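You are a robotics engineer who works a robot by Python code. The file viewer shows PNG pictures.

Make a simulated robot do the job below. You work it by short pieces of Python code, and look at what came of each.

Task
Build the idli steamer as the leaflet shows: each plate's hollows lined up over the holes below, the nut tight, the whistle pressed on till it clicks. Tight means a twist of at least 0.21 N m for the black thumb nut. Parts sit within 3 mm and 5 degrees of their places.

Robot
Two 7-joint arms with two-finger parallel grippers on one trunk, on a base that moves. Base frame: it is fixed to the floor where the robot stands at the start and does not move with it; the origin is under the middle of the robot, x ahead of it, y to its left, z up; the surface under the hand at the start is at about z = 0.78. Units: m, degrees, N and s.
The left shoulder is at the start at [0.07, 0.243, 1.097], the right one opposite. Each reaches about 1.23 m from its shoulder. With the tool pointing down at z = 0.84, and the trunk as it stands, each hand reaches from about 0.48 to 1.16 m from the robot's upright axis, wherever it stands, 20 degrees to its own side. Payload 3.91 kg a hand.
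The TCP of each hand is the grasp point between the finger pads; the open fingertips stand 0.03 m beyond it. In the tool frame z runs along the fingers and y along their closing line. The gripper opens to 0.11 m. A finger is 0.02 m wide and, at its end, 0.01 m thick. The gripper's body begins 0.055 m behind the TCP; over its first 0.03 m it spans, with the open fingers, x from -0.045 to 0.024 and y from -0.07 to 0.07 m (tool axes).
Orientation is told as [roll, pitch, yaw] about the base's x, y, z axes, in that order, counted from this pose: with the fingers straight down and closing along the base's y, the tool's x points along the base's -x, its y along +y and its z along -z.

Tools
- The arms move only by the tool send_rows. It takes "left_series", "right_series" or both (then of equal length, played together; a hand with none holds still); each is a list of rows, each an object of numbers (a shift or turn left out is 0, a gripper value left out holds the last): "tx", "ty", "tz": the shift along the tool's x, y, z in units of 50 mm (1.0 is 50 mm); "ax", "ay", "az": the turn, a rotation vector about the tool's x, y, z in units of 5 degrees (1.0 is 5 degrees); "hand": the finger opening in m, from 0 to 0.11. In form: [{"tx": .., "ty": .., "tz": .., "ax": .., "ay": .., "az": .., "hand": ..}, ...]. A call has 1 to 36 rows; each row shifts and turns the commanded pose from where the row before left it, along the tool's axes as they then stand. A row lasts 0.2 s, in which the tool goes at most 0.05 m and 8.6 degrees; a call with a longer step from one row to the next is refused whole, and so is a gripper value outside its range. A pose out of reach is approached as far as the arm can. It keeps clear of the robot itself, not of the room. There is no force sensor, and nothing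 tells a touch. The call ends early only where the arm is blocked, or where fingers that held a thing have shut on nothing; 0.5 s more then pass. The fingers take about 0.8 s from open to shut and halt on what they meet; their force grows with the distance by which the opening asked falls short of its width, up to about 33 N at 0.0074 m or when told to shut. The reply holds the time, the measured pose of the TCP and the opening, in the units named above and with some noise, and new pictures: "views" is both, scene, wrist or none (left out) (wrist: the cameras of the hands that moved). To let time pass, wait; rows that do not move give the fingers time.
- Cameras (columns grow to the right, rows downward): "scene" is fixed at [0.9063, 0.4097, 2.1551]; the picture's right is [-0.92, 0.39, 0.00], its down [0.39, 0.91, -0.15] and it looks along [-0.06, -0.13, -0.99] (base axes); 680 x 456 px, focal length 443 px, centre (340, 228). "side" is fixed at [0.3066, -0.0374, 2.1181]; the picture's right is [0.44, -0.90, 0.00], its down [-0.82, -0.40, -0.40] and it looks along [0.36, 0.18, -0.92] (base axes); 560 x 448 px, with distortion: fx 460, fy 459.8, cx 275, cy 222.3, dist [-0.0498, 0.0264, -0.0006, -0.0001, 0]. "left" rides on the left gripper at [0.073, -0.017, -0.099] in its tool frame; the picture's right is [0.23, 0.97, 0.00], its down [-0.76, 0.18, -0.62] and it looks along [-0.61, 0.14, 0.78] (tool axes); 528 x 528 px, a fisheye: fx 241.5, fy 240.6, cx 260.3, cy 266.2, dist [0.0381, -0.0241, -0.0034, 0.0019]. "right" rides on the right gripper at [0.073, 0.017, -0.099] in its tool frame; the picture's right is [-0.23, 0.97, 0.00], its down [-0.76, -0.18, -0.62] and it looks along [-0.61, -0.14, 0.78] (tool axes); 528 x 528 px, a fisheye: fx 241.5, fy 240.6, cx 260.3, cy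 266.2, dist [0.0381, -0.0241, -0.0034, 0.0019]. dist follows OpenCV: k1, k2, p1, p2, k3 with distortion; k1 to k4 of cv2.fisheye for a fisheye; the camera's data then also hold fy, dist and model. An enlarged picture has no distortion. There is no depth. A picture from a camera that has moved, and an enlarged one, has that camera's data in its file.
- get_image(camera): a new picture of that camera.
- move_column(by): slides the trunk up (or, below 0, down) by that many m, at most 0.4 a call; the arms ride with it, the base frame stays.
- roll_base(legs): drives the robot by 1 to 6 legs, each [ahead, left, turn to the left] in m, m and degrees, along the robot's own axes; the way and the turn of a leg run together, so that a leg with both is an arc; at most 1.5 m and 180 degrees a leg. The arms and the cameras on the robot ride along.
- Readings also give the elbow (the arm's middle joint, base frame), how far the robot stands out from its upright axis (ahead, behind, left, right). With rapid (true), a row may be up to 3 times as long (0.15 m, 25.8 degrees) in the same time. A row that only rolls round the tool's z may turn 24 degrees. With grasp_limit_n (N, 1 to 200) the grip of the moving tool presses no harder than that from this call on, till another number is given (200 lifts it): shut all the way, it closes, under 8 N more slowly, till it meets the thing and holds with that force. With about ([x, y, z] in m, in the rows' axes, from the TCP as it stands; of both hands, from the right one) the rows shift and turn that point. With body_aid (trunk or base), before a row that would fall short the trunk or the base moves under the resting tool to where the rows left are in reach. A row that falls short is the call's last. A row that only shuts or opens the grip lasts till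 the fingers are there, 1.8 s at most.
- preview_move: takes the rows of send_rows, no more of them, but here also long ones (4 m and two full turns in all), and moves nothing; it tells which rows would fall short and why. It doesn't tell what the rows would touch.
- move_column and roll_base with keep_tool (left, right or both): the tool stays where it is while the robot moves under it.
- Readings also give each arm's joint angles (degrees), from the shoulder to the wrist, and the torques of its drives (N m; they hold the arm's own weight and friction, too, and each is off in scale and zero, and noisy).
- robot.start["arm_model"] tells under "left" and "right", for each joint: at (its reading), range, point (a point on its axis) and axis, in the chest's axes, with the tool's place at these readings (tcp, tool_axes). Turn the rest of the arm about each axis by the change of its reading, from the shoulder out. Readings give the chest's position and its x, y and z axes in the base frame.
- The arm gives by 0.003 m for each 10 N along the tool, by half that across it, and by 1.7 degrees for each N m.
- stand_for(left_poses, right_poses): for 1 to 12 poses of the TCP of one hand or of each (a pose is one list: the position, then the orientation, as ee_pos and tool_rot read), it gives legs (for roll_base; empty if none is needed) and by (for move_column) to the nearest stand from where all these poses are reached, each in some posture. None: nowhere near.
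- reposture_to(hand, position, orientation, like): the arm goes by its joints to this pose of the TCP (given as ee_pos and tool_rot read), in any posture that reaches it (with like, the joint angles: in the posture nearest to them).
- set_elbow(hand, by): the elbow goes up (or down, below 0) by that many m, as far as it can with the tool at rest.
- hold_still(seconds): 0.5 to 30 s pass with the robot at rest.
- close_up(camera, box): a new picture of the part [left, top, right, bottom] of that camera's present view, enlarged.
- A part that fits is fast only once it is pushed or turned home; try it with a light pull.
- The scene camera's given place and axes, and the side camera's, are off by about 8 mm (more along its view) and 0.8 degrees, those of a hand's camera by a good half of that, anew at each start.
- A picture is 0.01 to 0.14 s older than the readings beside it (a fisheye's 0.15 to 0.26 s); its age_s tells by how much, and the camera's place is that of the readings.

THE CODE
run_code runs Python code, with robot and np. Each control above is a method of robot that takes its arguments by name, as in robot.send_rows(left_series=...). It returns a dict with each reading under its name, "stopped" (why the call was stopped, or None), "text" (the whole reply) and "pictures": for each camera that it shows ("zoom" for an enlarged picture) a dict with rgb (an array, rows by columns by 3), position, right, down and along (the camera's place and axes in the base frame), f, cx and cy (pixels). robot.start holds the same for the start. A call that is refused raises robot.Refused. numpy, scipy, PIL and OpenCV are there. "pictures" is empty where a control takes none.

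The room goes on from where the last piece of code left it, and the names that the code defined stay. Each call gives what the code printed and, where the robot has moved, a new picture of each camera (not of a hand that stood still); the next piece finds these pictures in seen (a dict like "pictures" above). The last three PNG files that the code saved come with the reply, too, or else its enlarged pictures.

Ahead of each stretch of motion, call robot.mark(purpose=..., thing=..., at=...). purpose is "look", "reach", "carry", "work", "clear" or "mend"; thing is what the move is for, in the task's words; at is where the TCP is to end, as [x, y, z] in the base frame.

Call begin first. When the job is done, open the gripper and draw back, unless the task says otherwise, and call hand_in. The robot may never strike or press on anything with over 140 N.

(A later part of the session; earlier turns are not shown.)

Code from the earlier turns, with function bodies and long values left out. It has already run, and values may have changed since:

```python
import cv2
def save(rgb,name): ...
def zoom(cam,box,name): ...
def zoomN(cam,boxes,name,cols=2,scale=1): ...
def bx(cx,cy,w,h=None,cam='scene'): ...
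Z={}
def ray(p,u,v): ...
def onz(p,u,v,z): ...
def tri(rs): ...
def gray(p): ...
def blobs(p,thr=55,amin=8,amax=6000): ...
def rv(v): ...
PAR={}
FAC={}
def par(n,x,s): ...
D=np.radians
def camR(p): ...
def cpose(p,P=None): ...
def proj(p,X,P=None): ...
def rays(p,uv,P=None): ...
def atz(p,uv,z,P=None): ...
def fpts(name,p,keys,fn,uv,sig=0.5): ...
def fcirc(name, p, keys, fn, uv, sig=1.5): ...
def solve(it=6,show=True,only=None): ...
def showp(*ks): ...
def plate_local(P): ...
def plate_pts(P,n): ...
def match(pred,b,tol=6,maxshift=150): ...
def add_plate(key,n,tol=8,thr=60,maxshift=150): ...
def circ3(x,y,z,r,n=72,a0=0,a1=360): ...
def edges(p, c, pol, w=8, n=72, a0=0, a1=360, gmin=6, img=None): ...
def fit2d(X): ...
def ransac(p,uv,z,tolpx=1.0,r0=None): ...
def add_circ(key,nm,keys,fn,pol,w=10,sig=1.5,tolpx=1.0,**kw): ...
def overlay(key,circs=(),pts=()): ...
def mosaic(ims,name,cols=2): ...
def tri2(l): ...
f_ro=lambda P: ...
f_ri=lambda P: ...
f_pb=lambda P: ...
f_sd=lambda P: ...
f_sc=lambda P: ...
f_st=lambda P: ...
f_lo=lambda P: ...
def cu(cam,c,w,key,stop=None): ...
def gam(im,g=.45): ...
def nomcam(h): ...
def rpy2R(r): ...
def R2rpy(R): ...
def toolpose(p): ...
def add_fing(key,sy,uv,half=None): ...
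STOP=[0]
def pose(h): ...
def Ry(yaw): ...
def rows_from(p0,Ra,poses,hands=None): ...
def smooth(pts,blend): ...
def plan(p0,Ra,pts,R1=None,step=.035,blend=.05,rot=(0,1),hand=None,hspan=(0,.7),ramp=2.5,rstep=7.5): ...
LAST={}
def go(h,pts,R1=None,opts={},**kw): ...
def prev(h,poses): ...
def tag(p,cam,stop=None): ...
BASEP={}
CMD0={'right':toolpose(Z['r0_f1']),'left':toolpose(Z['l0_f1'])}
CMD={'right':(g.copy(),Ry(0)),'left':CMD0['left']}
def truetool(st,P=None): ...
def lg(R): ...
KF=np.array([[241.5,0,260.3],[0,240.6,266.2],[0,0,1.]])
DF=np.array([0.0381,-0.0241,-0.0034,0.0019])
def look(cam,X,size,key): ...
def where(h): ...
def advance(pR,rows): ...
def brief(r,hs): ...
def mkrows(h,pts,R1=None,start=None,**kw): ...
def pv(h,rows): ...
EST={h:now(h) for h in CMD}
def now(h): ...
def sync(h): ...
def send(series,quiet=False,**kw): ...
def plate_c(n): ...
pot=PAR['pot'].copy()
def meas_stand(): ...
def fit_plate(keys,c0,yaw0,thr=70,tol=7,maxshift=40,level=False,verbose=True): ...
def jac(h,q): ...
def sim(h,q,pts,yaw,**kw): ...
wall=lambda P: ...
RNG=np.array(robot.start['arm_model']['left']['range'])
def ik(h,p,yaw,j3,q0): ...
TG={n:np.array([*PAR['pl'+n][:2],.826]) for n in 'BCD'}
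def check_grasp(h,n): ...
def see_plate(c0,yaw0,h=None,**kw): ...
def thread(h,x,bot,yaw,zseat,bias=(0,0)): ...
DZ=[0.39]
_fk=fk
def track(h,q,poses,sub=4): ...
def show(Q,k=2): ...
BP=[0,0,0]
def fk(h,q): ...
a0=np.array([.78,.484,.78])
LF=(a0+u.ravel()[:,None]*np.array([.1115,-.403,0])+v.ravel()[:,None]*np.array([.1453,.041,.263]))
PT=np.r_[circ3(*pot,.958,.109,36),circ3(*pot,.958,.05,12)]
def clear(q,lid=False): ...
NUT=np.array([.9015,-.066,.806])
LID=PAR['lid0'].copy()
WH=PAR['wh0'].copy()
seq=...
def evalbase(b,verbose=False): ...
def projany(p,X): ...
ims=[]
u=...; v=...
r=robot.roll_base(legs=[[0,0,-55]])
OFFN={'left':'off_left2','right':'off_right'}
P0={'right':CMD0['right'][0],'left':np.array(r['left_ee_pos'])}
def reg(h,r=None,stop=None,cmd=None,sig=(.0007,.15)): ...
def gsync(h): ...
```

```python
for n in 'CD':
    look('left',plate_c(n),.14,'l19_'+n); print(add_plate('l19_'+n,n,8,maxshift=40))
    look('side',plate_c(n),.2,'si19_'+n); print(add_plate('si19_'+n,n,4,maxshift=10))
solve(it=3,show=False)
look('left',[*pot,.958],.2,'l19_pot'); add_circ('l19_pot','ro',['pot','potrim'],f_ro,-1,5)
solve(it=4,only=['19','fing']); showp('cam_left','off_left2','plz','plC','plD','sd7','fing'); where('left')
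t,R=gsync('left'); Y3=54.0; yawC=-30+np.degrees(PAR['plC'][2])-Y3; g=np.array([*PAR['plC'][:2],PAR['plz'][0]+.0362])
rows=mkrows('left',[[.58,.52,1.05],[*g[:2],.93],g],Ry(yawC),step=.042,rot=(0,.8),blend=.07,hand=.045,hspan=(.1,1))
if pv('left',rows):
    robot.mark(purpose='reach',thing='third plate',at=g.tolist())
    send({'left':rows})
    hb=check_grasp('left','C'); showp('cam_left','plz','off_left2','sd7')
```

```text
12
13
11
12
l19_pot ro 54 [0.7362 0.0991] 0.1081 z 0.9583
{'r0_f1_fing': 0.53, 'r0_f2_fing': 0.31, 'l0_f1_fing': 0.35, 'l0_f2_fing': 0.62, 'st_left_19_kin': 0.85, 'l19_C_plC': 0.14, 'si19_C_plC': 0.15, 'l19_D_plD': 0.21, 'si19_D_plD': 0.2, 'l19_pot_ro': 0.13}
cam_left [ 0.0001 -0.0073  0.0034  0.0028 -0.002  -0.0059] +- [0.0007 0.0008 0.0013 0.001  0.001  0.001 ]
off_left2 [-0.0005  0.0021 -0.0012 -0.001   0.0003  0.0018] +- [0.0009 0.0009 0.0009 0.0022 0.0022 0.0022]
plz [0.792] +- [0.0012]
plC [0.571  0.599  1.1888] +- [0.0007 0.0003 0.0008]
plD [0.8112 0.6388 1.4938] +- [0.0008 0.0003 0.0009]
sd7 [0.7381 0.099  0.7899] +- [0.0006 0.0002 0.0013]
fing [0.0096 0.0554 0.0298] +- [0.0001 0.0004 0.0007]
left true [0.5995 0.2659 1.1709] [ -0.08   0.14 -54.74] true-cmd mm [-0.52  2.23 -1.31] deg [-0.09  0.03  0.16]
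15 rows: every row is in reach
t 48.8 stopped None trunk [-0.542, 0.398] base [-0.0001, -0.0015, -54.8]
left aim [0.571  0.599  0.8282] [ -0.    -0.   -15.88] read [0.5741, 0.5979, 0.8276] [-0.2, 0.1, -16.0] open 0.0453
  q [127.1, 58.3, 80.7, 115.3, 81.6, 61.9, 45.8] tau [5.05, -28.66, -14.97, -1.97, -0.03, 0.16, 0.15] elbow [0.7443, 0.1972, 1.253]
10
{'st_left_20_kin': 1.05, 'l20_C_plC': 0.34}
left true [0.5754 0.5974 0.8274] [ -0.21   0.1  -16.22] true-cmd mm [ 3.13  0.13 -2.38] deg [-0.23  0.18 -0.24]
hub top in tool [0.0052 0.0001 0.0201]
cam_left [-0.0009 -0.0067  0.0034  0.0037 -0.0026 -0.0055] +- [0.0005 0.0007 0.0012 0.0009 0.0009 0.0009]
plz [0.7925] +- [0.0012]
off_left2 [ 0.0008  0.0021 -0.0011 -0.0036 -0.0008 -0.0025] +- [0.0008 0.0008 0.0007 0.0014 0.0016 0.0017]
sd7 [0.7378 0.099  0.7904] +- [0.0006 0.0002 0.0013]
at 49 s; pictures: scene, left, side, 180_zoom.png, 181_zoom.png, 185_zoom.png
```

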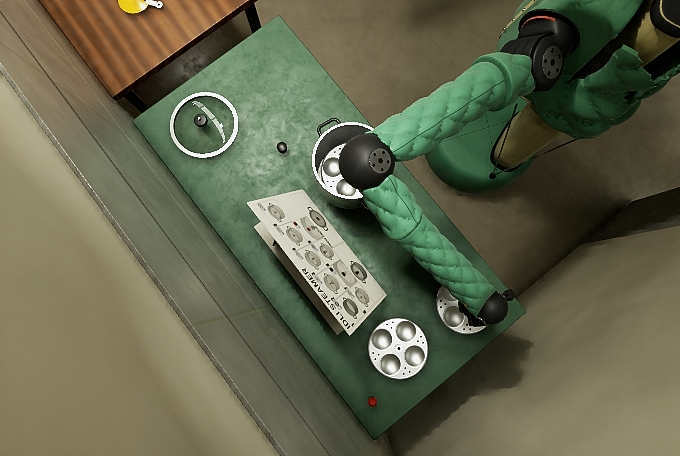

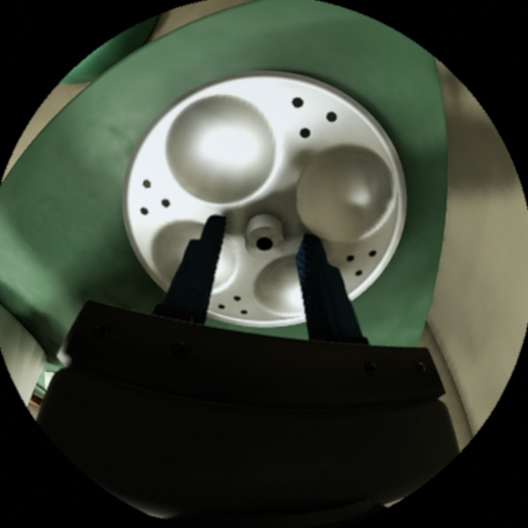

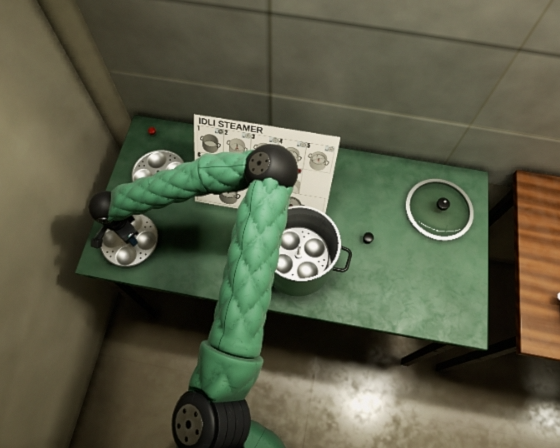

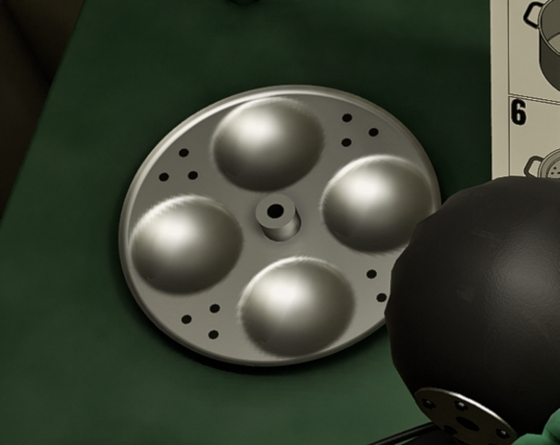

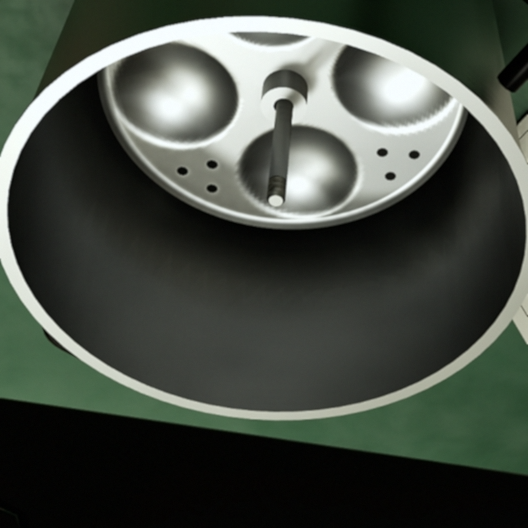

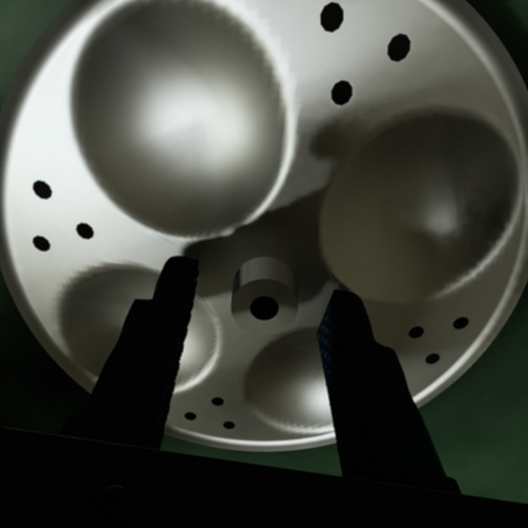

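```python
def rodtip(): return PAR['sd7']+[0,0,PAR['rod0'][2]-PAR['standg'][0]]
ROD=rodtip(); pot=PAR['pot'].copy(); print(ROD)
x,bot=see_plate([*ROD[:2],ROD[2]-.0822],9,level=True); Z2=x[2]
send({'left':[{'tx':hb[0]/.05*.6,'hand':.032},{'tx':hb[0]/.05*.4},{'hand':0}]})
k='l%d_C'%STOP[0]; look('left',plate_c('C'),.15,k); y,Q=fit_plate([k],plate_c('C'),68.1,tol=12); t,R=truetool(Z[k]['stop']); hb=R.T@(Q[-1]-t); print('hub top in tool',hb,'rel yaw',np.degrees(y[5])-R2rpy(R)[2])
rel=np.degrees(y[5])-R2rpy(R)[2]
t,R=gsync('left'); R1=Ry(Y3-rel)
tg=ROD+[0,0,.007+.028]-R1@hb
rows=mkrows('left',[[t[0],t[1],.885],[.63,.42,1.045],[*tg[:2],1.055],tg],R1,step=.04,rot=(.08,.8),blend=[.04,.06,.04],ramp=3)
if abs(hb[0])<.003 and pv('left',rows):
    robot.mark(purpose='carry',thing='third plate',at=[*tg[:2].tolist(),.91])
    send({'left':rows})
    x,bot=see_plate([*ROD[:2],ROD[2]+.02],Y3,'left')
```

```text
[0.7378 0.099  0.9288]
plate [('sc20_p', 5), ('si20_p', 7)] c [0.7377 0.0986 0.8465] tilt [-0.  0.] yaw 9.07 rms 0.087
plate bottom - rod tip mm [ -0.07  -0.44 -95.35]
t 50.0 stopped None trunk [-0.542, 0.398] base [-0.0001, -0.0015, -54.8]
left aim [0.566  0.6004 0.8282] [ -0.    -0.   -15.88] read [0.5679, 0.598, 0.8281] [0.1, 0.0, -16.2] open 0.0212
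  q [127.3, 58.5, 80.4, 115.6, 82.2, 61.9, 44.8] tau [4.62, -28.27, -14.27, -2.79, -0.2, 0.22, 0.33] elbow [0.7444, 0.1981, 1.2525]
plate [('l21_C', 6)] c [0.569  0.5976 0.7926] tilt [-0.05  0.  ] yaw 68.28 rms 0.032
hub top in tool [-0.0002 -0.0003  0.0218] rel yaw 84.44631133365831
20 rows: every row is in reach
t 55.0 stopped None trunk [-0.542, 0.398] base [-0.0001, -0.0015, -54.8]
left aim [0.7378 0.0993 0.9857] [  0.    -0.   -30.45] read [0.7383, 0.0988, 0.9873] [0.2, 0.2, -30.4] open 0.0212
  q [105.9, -4.6, 88.8, 130.9, 76.6, 81.7, 78.9] tau [43.33, -1.68, -14.22, -3.43, -0.07, 0.09, 0.04] elbow [0.5346, -0.3486, 1.2436]
plate [('sc22_p', 9), ('si22_p', 6)] c [0.7387 0.0988 0.9511] tilt [ 0.25 -0.07] yaw 53.8 rms 0.087
plate bottom - rod tip mm [ 0.88 -0.13  9.28]
plate [('l22_p', 10)] c [0.7388 0.0986 0.9498] tilt [0.27 0.04] yaw 53.94 rms 0.032
hub top in tool [-0.0002 -0.0003  0.0218]
at 55 s; pictures: scene, left, side, a.png
```

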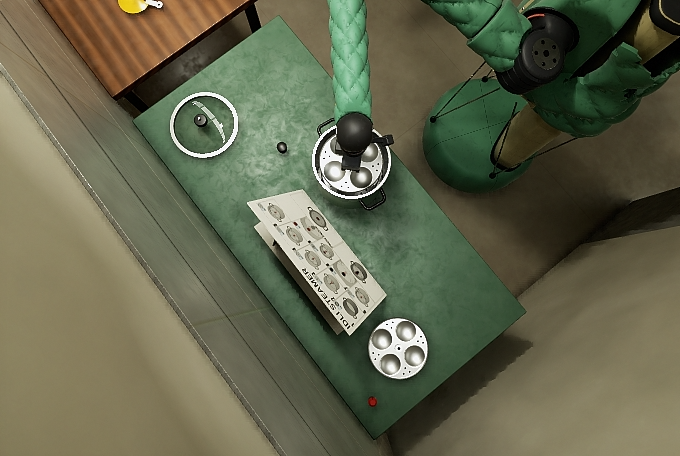

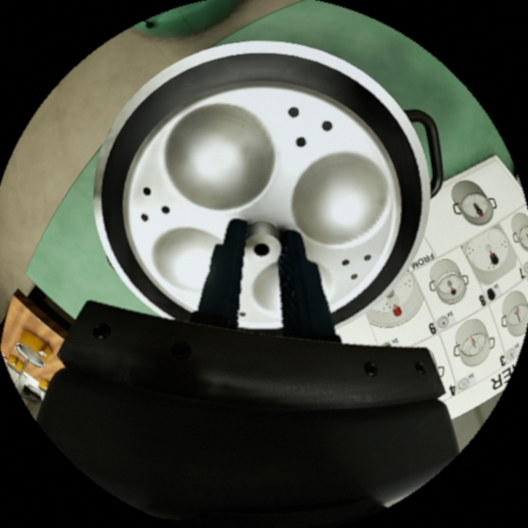

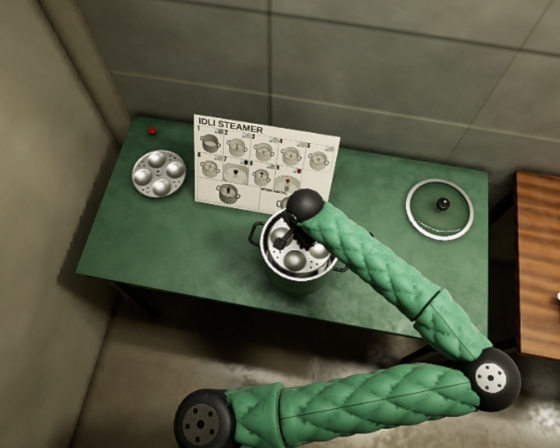

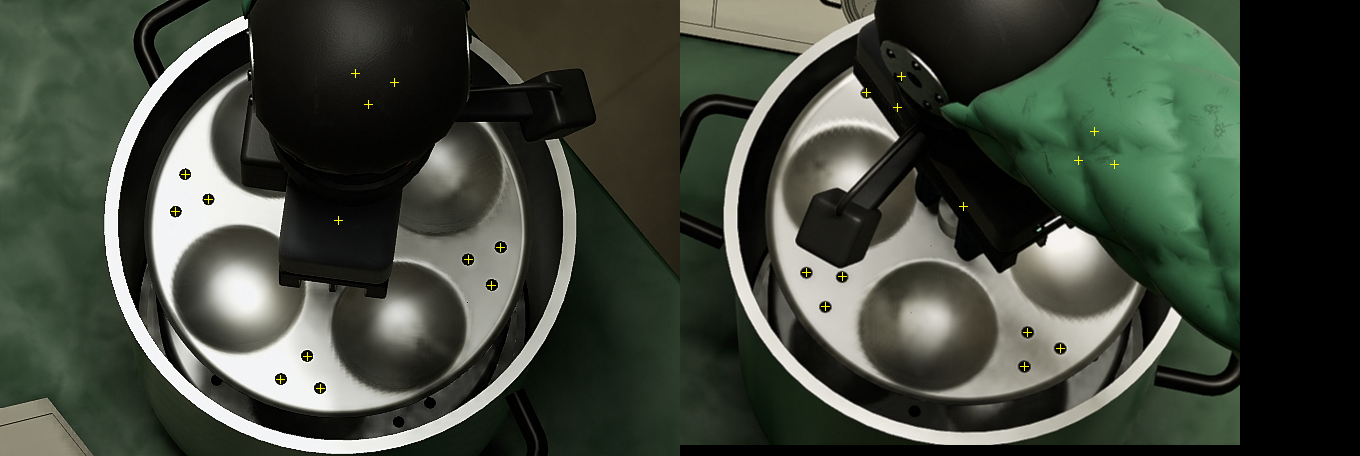

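```python
def thread(h,x,bot,yaw,zseat,bias=(0,0)):
    t,R=now(h); d=(ROD-bot)[:2]+bias; Rn=rv([0,0,D(yaw)-x[5]])@R; gap=bot[2]-ROD[2]; dz=gap+.006
    send({h:mkrows(h,[t+[*d,-gap*.65],t+[*d,-dz]],Rn,step=.006,blend=.002,ramp=1.5)})
    z0=x[2]; x,bot=see_plate(x[:3]+[0,0,-dz],yaw)
    if z0-x[2]<dz-.002 or np.abs(x[3:5]).max()>D(1.5): print('NOT FREE'); return x,bot
    t,R=now(h); d=(ROD-bot)[:2]*.7
    send({h:mkrows(h,[t+[*d,zseat-x[2]]],R,step=.016,ramp=2)})
    return see_plate([*ROD[:2],zseat],yaw,h)
x,bot=thread('left',x,bot,Y3,Z2+.0281)
```

```text
t 56.1 stopped None trunk [-0.542, 0.398] base [-0.0001, -0.0015, -54.8]
left aim [0.7369 0.0995 0.9704] [  0.    -0.   -30.25] read [0.7365, 0.0991, 0.9715] [0.2, 0.2, -30.4] open 0.0212
  q [104.9, -4.3, 90.2, 131.3, 78.4, 81.1, 78.4] tau [43.08, -1.69, -14.46, -2.79, -0.02, 0.17, -0.05] elbow [0.5356, -0.3479, 1.2347]
plate [('sc23_p', 9), ('si23_p', 6)] c [0.7384 0.0989 0.9353] tilt [0.21 0.02] yaw 53.83 rms 0.074
plate bottom - rod tip mm [ 0.6  -0.1  -6.53]
t 57.8 stopped None trunk [-0.542, 0.398] base [-0.0001, -0.0015, -54.8]
left aim [0.7365 0.0995 0.9097] [  0.    -0.   -30.25] read [0.7363, 0.0985, 0.9104] [0.2, 0.1, -30.0] open 0.0212
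  q [101.7, -3.3, 95.9, 131.9, 85.1, 78.5, 77.4] tau [43.0, -0.18, -14.62, -0.85, -0.15, 0.13, 0.05] elbow [0.5498, -0.3524, 1.202]
plate [('sc24_p', 9), ('si24_p', 3)] c [0.7377 0.0989 0.8747] tilt [-0.04 -0.15] yaw 54.06 rms 0.048
plate bottom - rod tip mm [ -0.11  -0.15 -67.19]
plate [('l24_p', 7)] c [0.7356 0.0982 0.8741] tilt [ 0.14 -0.08] yaw 54.48 rms 0.062
hub top in tool [-0.0002 -0.0003  0.0218]
at 58 s; pictures: scene, left, side, a.png
```

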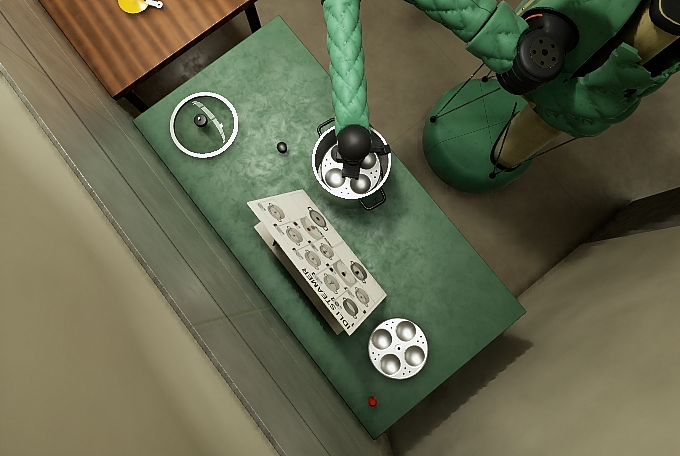

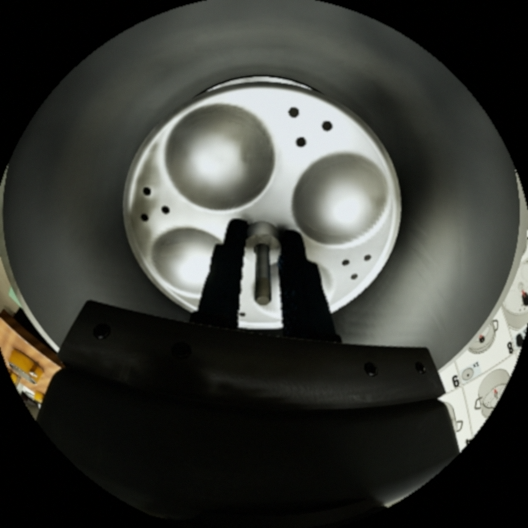

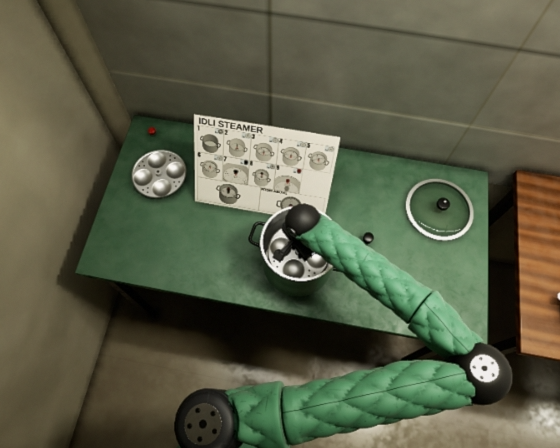

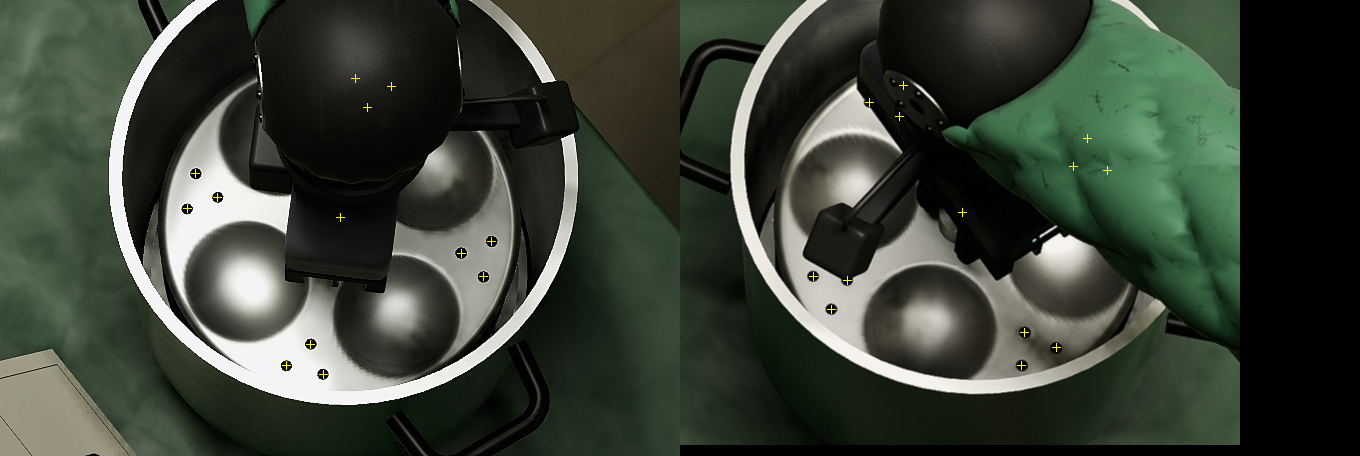

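```python
BP[:]=[0,-.0015,-54.9]
t,R=gsync('left'); g=np.array([*PAR['plD'][:2],PAR['plz'][0]+.0362])+[-.002,.0012,.0003]
pts=[[*t[:2],1.035],[.76,.45,1.02],[*g[:2],.95],g]
Q=sim('left',LAST['left_joint angles'],pts,-30.4,step=.042); print(np.array([clear(q) for q in Q]).min(0),Q[-1].round(0),fk('left',Q[-1])[2][3])
rows=mkrows('left',pts,Ry(-30.4),step=.042,blend=.06,hand=.045,hspan=(0,1))
if pv('left',rows):
    robot.mark(purpose='clear',thing='third plate',at=[*t[:2].tolist(),1.0])
    send({'left':[{'hand':.036}]},quiet=True)
    robot.mark(purpose='reach',thing='fourth plate',at=g.tolist())
    send({'left':rows})
    reg('left',sig=(.0015,.2))
    hb=check_grasp('left','D'); showp('cam_left','plz','off_left2','sd7'); ROD=rodtip(); pot=PAR['pot'].copy()
    x,bot=see_plate([*ROD[:2],ROD[2]-.0542],54,level=True)
```

```text
[0.079  0.1139 0.265 ] [118.  60.  90.  88.  74.  67.  61.] [0.7654 0.1774 1.2054]
21 rows: every row is in reach
t 63.6 stopped None trunk [-0.542, 0.398] base [-0.0001, -0.0015, -54.8]
left aim [0.8085 0.64   0.829 ] [  0.   -0.  -30.4] read [0.8074, 0.6381, 0.8292] [0.1, 0.2, -30.4] open 0.0452
  q [116.7, 58.9, 90.6, 88.4, 75.1, 67.3, 60.2] tau [10.05, -24.69, -15.66, -3.0, -0.14, 0.08, 0.22] elbow [0.7643, 0.1794, 1.2082]
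6
{'st_left_26_kin': 0.63, 'l26_D_plD': 0.27}
left true [0.8087 0.639  0.8303] [  0.08   0.1  -30.46] true-cmd mm [ 2.24 -0.67 -1.05] deg [-0.09 -0.   -0.2 ]
hub top in tool [-0.0014  0.0004  0.0226]
cam_left [-0.0006 -0.0067  0.0033  0.0036 -0.003  -0.0053] +- [0.0005 0.0006 0.0012 0.0009 0.0009 0.0009]
plz [0.7928] +- [0.0012]
off_left2 [ 0.0006  0.001  -0.0007 -0.0024 -0.0008 -0.0019] +- [0.0005 0.0005 0.0005 0.001  0.0011 0.001 ]
sd7 [0.7376 0.099  0.7908] +- [0.0006 0.0002 0.0013]
plate [('sc26_p', 2), ('si26_p', 6)] c [0.7376 0.099  0.8748] tilt [-0.  0.] yaw 54.31 rms 0.082
plate bottom - rod tip mm [  0.01  -0.01 -67.39]
at 64 s; pictures: scene, left, side, a.png
```

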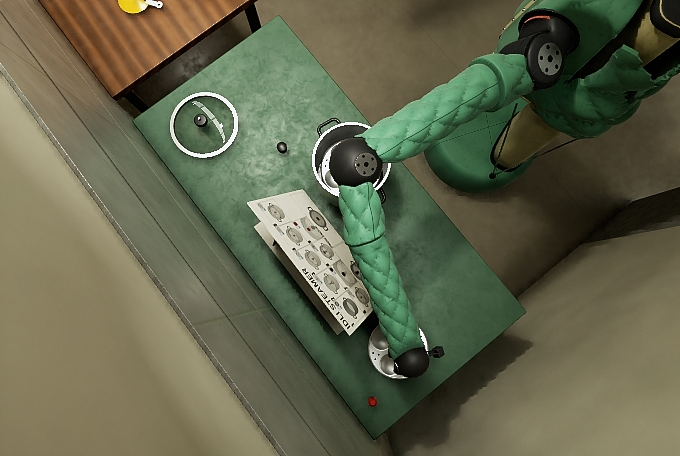

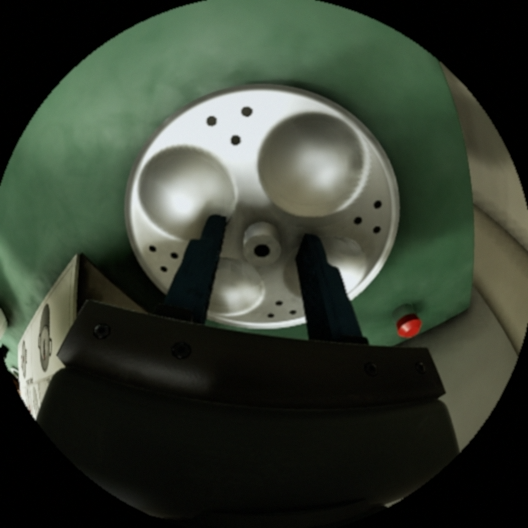

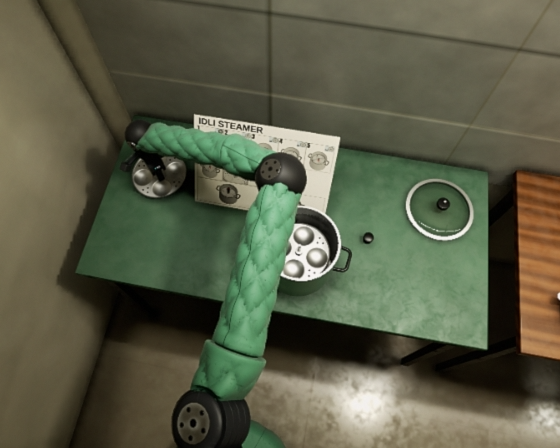

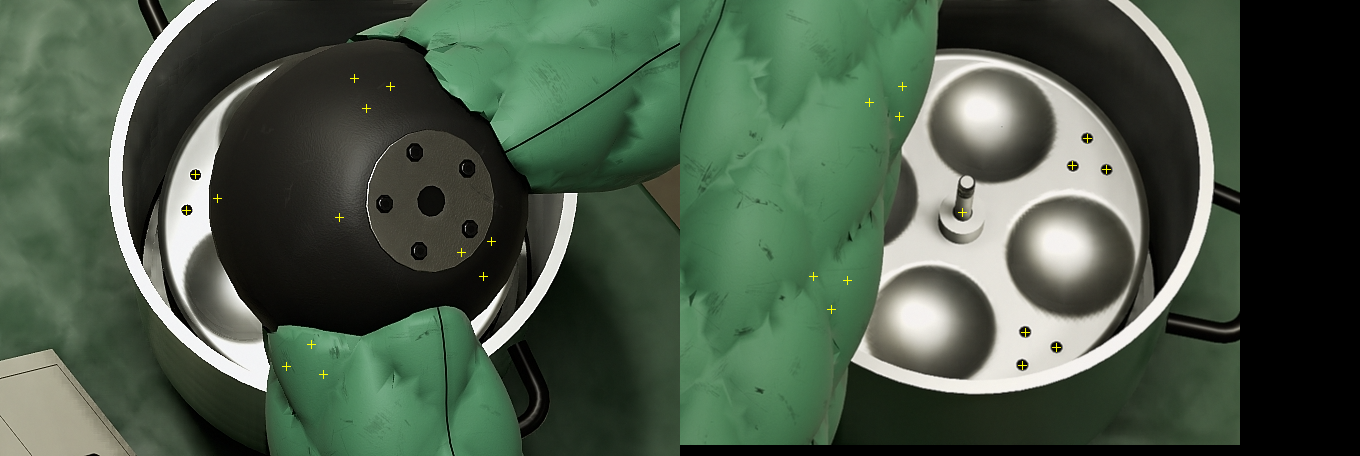

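```python
Z3=x[2]; Y4=9.2
look('left',PAR['wh0']-[0,0,.012],.04,'l26_wh')
send({'left':[{'tx':hb[0]/.05,'tz':.001/.05,'hand':.03},{'hand':0}]})
k='l%d_D'%STOP[0]; reg('left',sig=(.0015,.2)); look('left',plate_c('D'),.15,k); y,Q=fit_plate([k],plate_c('D'),-4.4,tol=12); t,R=truetool(Z[k]['stop']); hb=R.T@(Q[-1]-t); rel=np.degrees(y[5])-R2rpy(R)[2]; print('hub top in tool',hb,'rel yaw',rel)
t,R=gsync('left'); R1=Ry(Y4-rel)
tg=ROD+[-.0008,0,.005+.028]-R1@hb
pts=[[t[0],t[1],.885],[.725,.56,1.04],[*tg[:2],1.055],tg]; kw=dict(step=.04,rot=(.08,.8),blend=[.04,.07,.04],ramp=3)
ps,_=plan(t,R,pts,R1,**kw); print('plate-leaflet',min(np.linalg.norm(circ3(p[0],p[1],p[2]-.04,.09,24)[:,None]-LF[None],axis=2).min() for p,_ in ps))
rows=mkrows('left',pts,R1,**kw)
if abs(hb[0])<.003 and pv('left',rows):
    robot.mark(purpose='carry',thing='fourth plate',at=[*tg[:2].tolist(),.939])
    send({'left':rows})
    x,bot=see_plate([*ROD[:2],ROD[2]+.02],Y4,'left')
save(gam(overlay('l26_wh',[],[PAR['wh0']]),.6),'b.png')
```

```text
t 64.8 stopped None trunk [-0.542, 0.398] base [-0.0001, -0.0015, -54.8]
left aim [0.8097 0.6393 0.828 ] [  0.   -0.  -30.4] read [0.8093, 0.6391, 0.8301] [0.1, 0.5, -30.4] open 0.02
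  q [116.5, 58.9, 90.8, 88.3, 74.9, 67.2, 60.4] tau [9.98, -25.6, -16.78, -2.91, -0.16, -0.01, 0.2] elbow [0.7632, 0.1807, 1.209]
plate [('l27_D', 2)] c [0.8095 0.639  0.7918] tilt [-0.   -0.11] yaw -6.78 rms 0.002
hub top in tool [ 0.0001 -0.      0.0221] rel yaw 23.570378907996805
plate-leaflet 0.03904320368094124
22 rows: every row is in reach
t 70.3 stopped None trunk [-0.542, 0.398] base [-0.0001, -0.0015, -54.8]
left aim [0.7369 0.099  0.9842] [  0.     0.   -14.37] read [0.7368, 0.0989, 0.9855] [0.2, -0.2, -14.1] open 0.02
  q [100.7, -4.4, 85.7, 131.1, 79.1, 86.9, 93.7] tau [43.7, -1.18, -14.79, -3.79, -0.03, 0.24, 0.16] elbow [0.5388, -0.3531, 1.1989]
plate [('sc28_p', 10), ('si28_p', 8)] c [0.738  0.0992 0.9485] tilt [ 0.03 -0.44] yaw 9.22 rms 0.059
plate bottom - rod tip mm [0.53 0.18 6.32]
plate [('l28_p', 10)] c [0.7374 0.0984 0.9486] tilt [ 0.15 -0.49] yaw 9.38 rms 0.041
hub top in tool [0.     0.     0.0224]
at 70 s; pictures: scene, left, side, a.png, b.png
```

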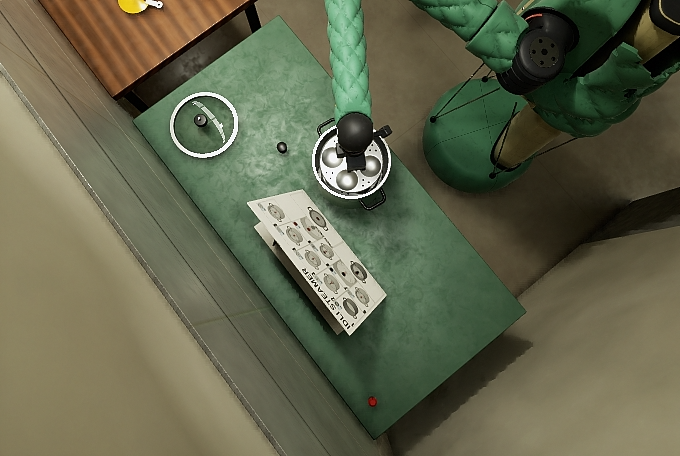

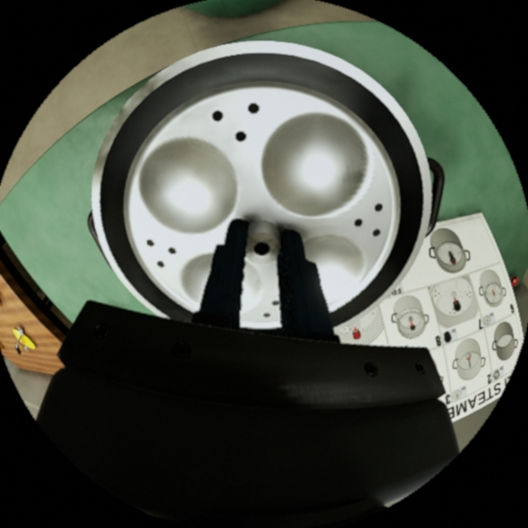

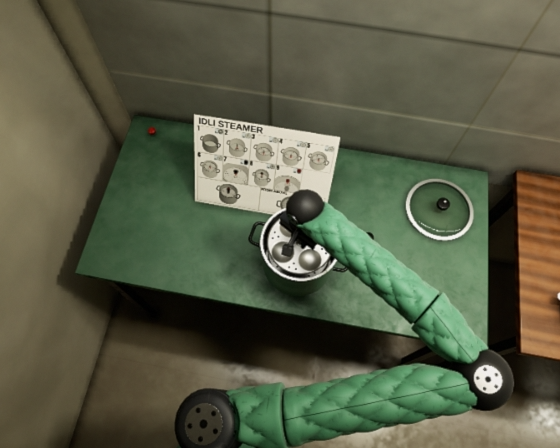

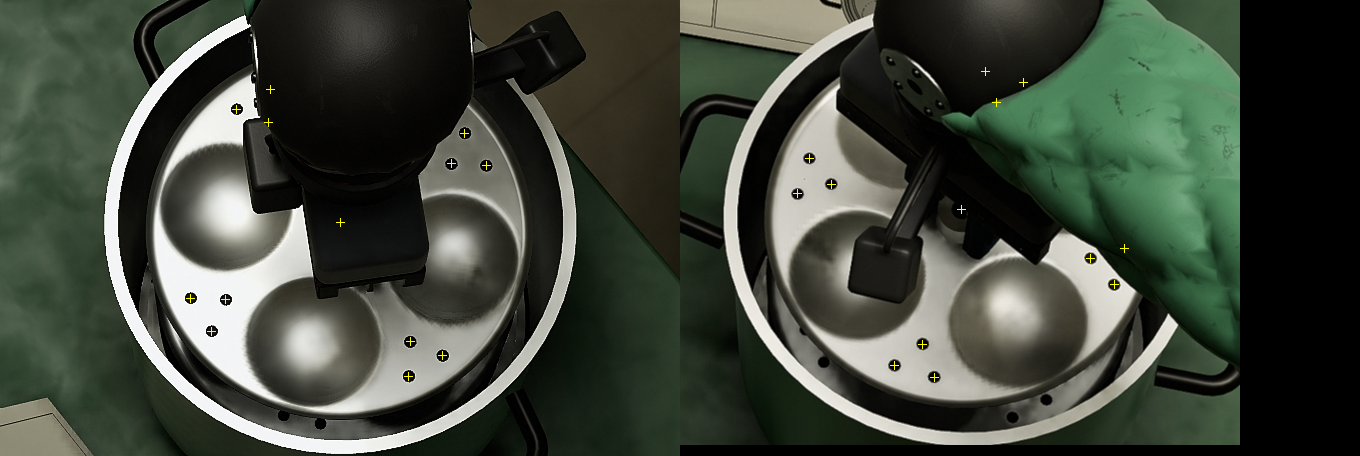

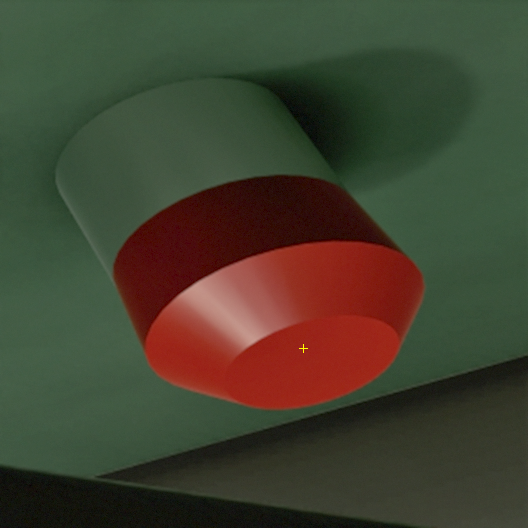

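```python
x,bot=thread('left',x,bot,Y4,Z3+.0281)
TB=PAR['plz'][0]-.013
par('nut0',[.9005,-.066],.02); par('nutg',[TB+.028,.016,.0135],.02)
f_nt=lambda P:(*P['nut0'],*P['nutg'][:2])
print(tri2([('sc_nut',337,682-456),('r0_nut',789-528,825-528),('r18_nut',273,307),('si_nut',840-560,211)]))
mosaic([gam(overlay(k,[f_nt(PAR),(*PAR['nut0'],TB,.0135),(*PAR['nut0'],TB+.016,.016)]),.6) for k in ['r18_nut','r7_nut','sc_nut','r0_nut']],'b.png')
```

```text
t 71.5 stopped None trunk [-0.542, 0.398] base [-0.0001, -0.0015, -54.8]
left aim [0.7364 0.0988 0.9719] [  0.     0.   -14.39] read [0.736, 0.1003, 0.9734] [0.2, -0.2, -14.1] open 0.02
  q [99.9, -4.3, 86.8, 131.5, 80.5, 86.5, 93.4] tau [44.19, -0.14, -14.65, -1.92, -0.33, 0.19, 0.04] elbow [0.5441, -0.3548, 1.1917]
plate [('sc29_p', 10), ('si29_p', 8)] c [0.7371 0.0998 0.9361] tilt [ 0.   -0.46] yaw 9.19 rms 0.06
plate bottom - rod tip mm [-0.43  0.77 -6.03]
t 72.6 stopped None trunk [-0.542, 0.398] base [-0.0001, -0.0015, -54.8]
left aim [0.7367 0.0983 0.9387] [  0.     0.   -14.39] read [0.7366, 0.0986, 0.9397] [0.2, -0.2, -14.1] open 0.02
  q [97.9, -4.0, 89.9, 131.9, 84.2, 85.4, 93.0] tau [44.23, 1.15, -14.27, -0.45, 0.06, 0.13, 0.11] elbow [0.547, -0.3552, 1.171]
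plate [('sc30_p', 10), ('si30_p', 8)] c [0.7377 0.0992 0.9029] tilt [-0.03 -0.44] yaw 9.21 rms 0.059
plate bottom - rod tip mm [  0.2    0.16 -39.25]
plate [('l30_p', 9)] c [0.7368 0.0985 0.9027] tilt [ 0.02 -0.41] yaw 9.41 rms 0.046
hub top in tool [ 0.     -0.      0.0224]
(array([ 0.9013, -0.0656,  0.8067]), [0.00014684970256085642, 0.00047336329714684795, 0.0009504389143926607, 0.001167879702705599])
at 73 s; pictures: scene, left, side, a.png, b.png
```

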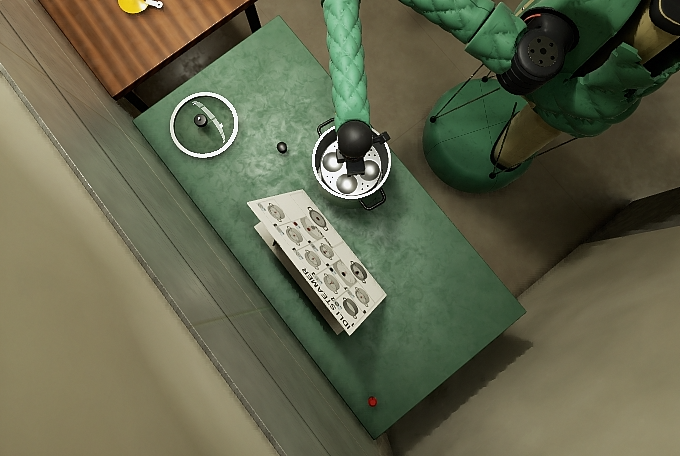

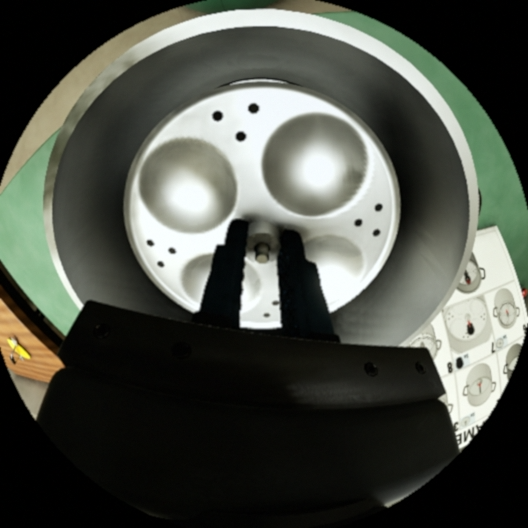

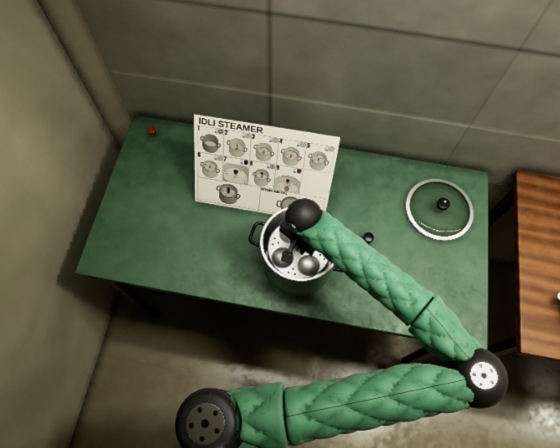

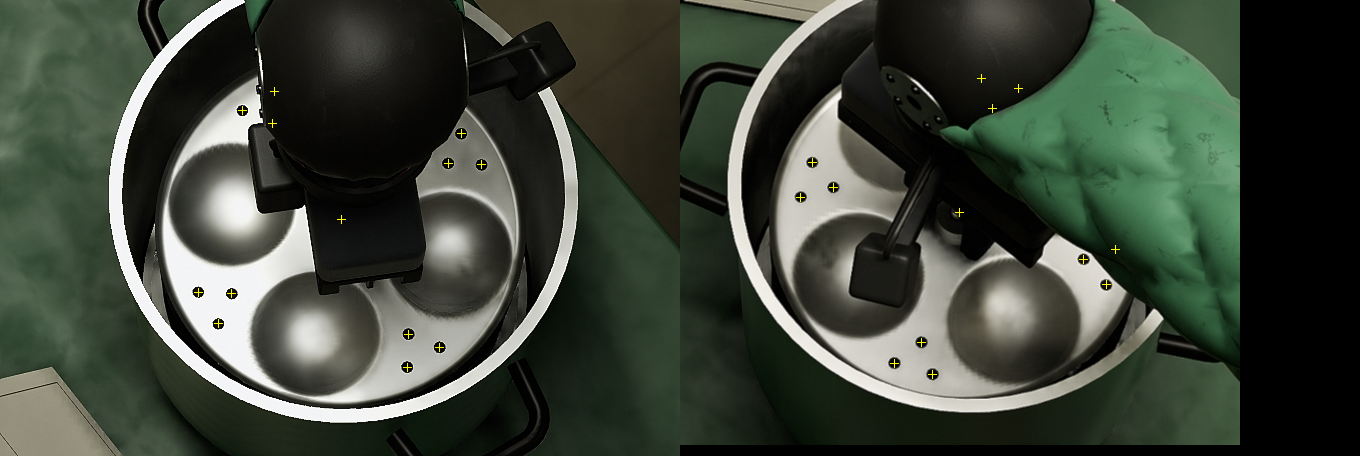

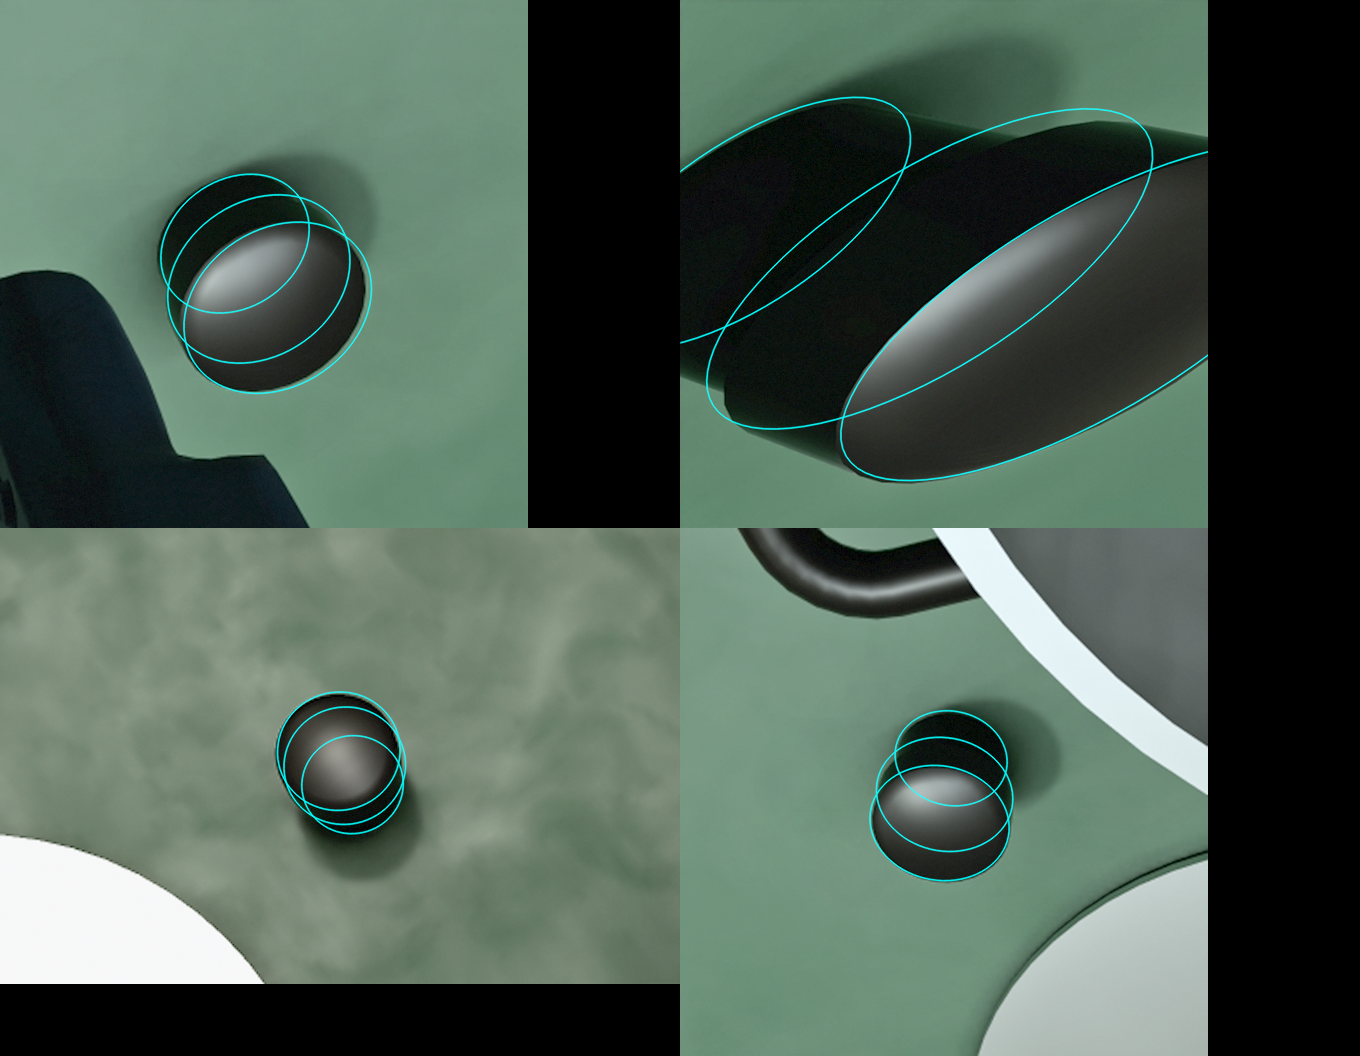

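```python
for k in ['r18_nut','r7_nut','r0_nut']: add_circ(k,'nt',['nut0','nutg'],f_nt,0,7,n=48,gmin=2)
solve(it=3,only=['nut']); showp('nut0','nutg'); ROD=rodtip(); pot=PAR['pot'].copy()
t,R=gsync('left'); g=np.array([*PAR['nut0'],PAR['nutg'][0]+.009])
pts=[[*t[:2],1.03],[g[0]-.02,g[1]+.01,1.02],[*g[:2],.93],g]; kw=dict(step=.04,blend=[.04,.05,.04],rot=(.1,.65))
Q=sim('left',LAST['left_joint angles'],pts,20,**kw); print(np.array([clear(q) for q in Q]).min(0),Q[-1].round(0),fk('left',Q[-1])[2][3])
rows=mkrows('left',pts,Ry(20),hand=.055,hspan=(0,1),**kw)
if pv('left',rows):
    robot.mark(purpose='clear',thing='fourth plate',at=[*t[:2].tolist(),1.0])
    send({'left':[{'hand':.036}]},quiet=True)
    robot.mark(purpose='reach',thing='black thumb nut',at=g.tolist())
    send({'left':rows}); reg('left',sig=(.0012,.2))
    x,bot=see_plate([*ROD[:2],ROD[2]-.0262],9.2,level=True)
    k='l%d_nut'%STOP[0]; look('left',[*PAR['nut0'],PAR['nutg'][0]-.008],.07,k)
    save(gam(overlay(k,[f_nt(PAR),(*PAR['nut0'],TB,.0135)]),.6),'b.png')
```

```text
r18_nut nt 43 [ 0.9002 -0.0668] 0.0159 z 0.8078
r7_nut nt 25 [ 0.9008 -0.0664] 0.0159 z 0.8078
r0_nut nt 41 [ 0.9011 -0.0658] 0.0159 z 0.8078
{'r1_nut_plA': 0.12, 'r18_nut_nt': 0.16, 'r7_nut_nt': 0.17, 'r0_nut_nt': 0.15}
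nut0 [ 0.9013 -0.066 ] +- [0.0006 0.0003]
nutg [0.8076 0.0159 0.0135] +- [0.0012 0.     0.02  ]
[0.1506 0.0823 0.636 ] [ 86.  -8.  95. 107.  96.  86. 155.] [ 0.5226 -0.3907  1.0489]
15 rows: every row is in reach
t 76.7 stopped None trunk [-0.542, 0.398] base [-0.0001, -0.0015, -54.8]
left aim [ 0.9013 -0.066   0.8166] [-0. -0. 20.] read [0.9002, -0.0646, 0.8165] [0.1, 0.0, 19.9] open 0.0547
  q [86.1, -8.1, 95.4, 107.5, 96.0, 85.5, 155.0] tau [53.03, 2.33, -15.69, 1.17, -0.08, 0.02, 0.06] elbow [0.515, -0.3835, 1.0548]
plate [('sc32_p', 12), ('si32_p', 12)] c [0.7382 0.0991 0.9028] tilt [-0.  0.] yaw 9.2 rms 0.083
plate bottom - rod tip mm [  0.67   0.09 -39.46]
at 77 s; pictures: scene, left, side, a.png, b.png
```

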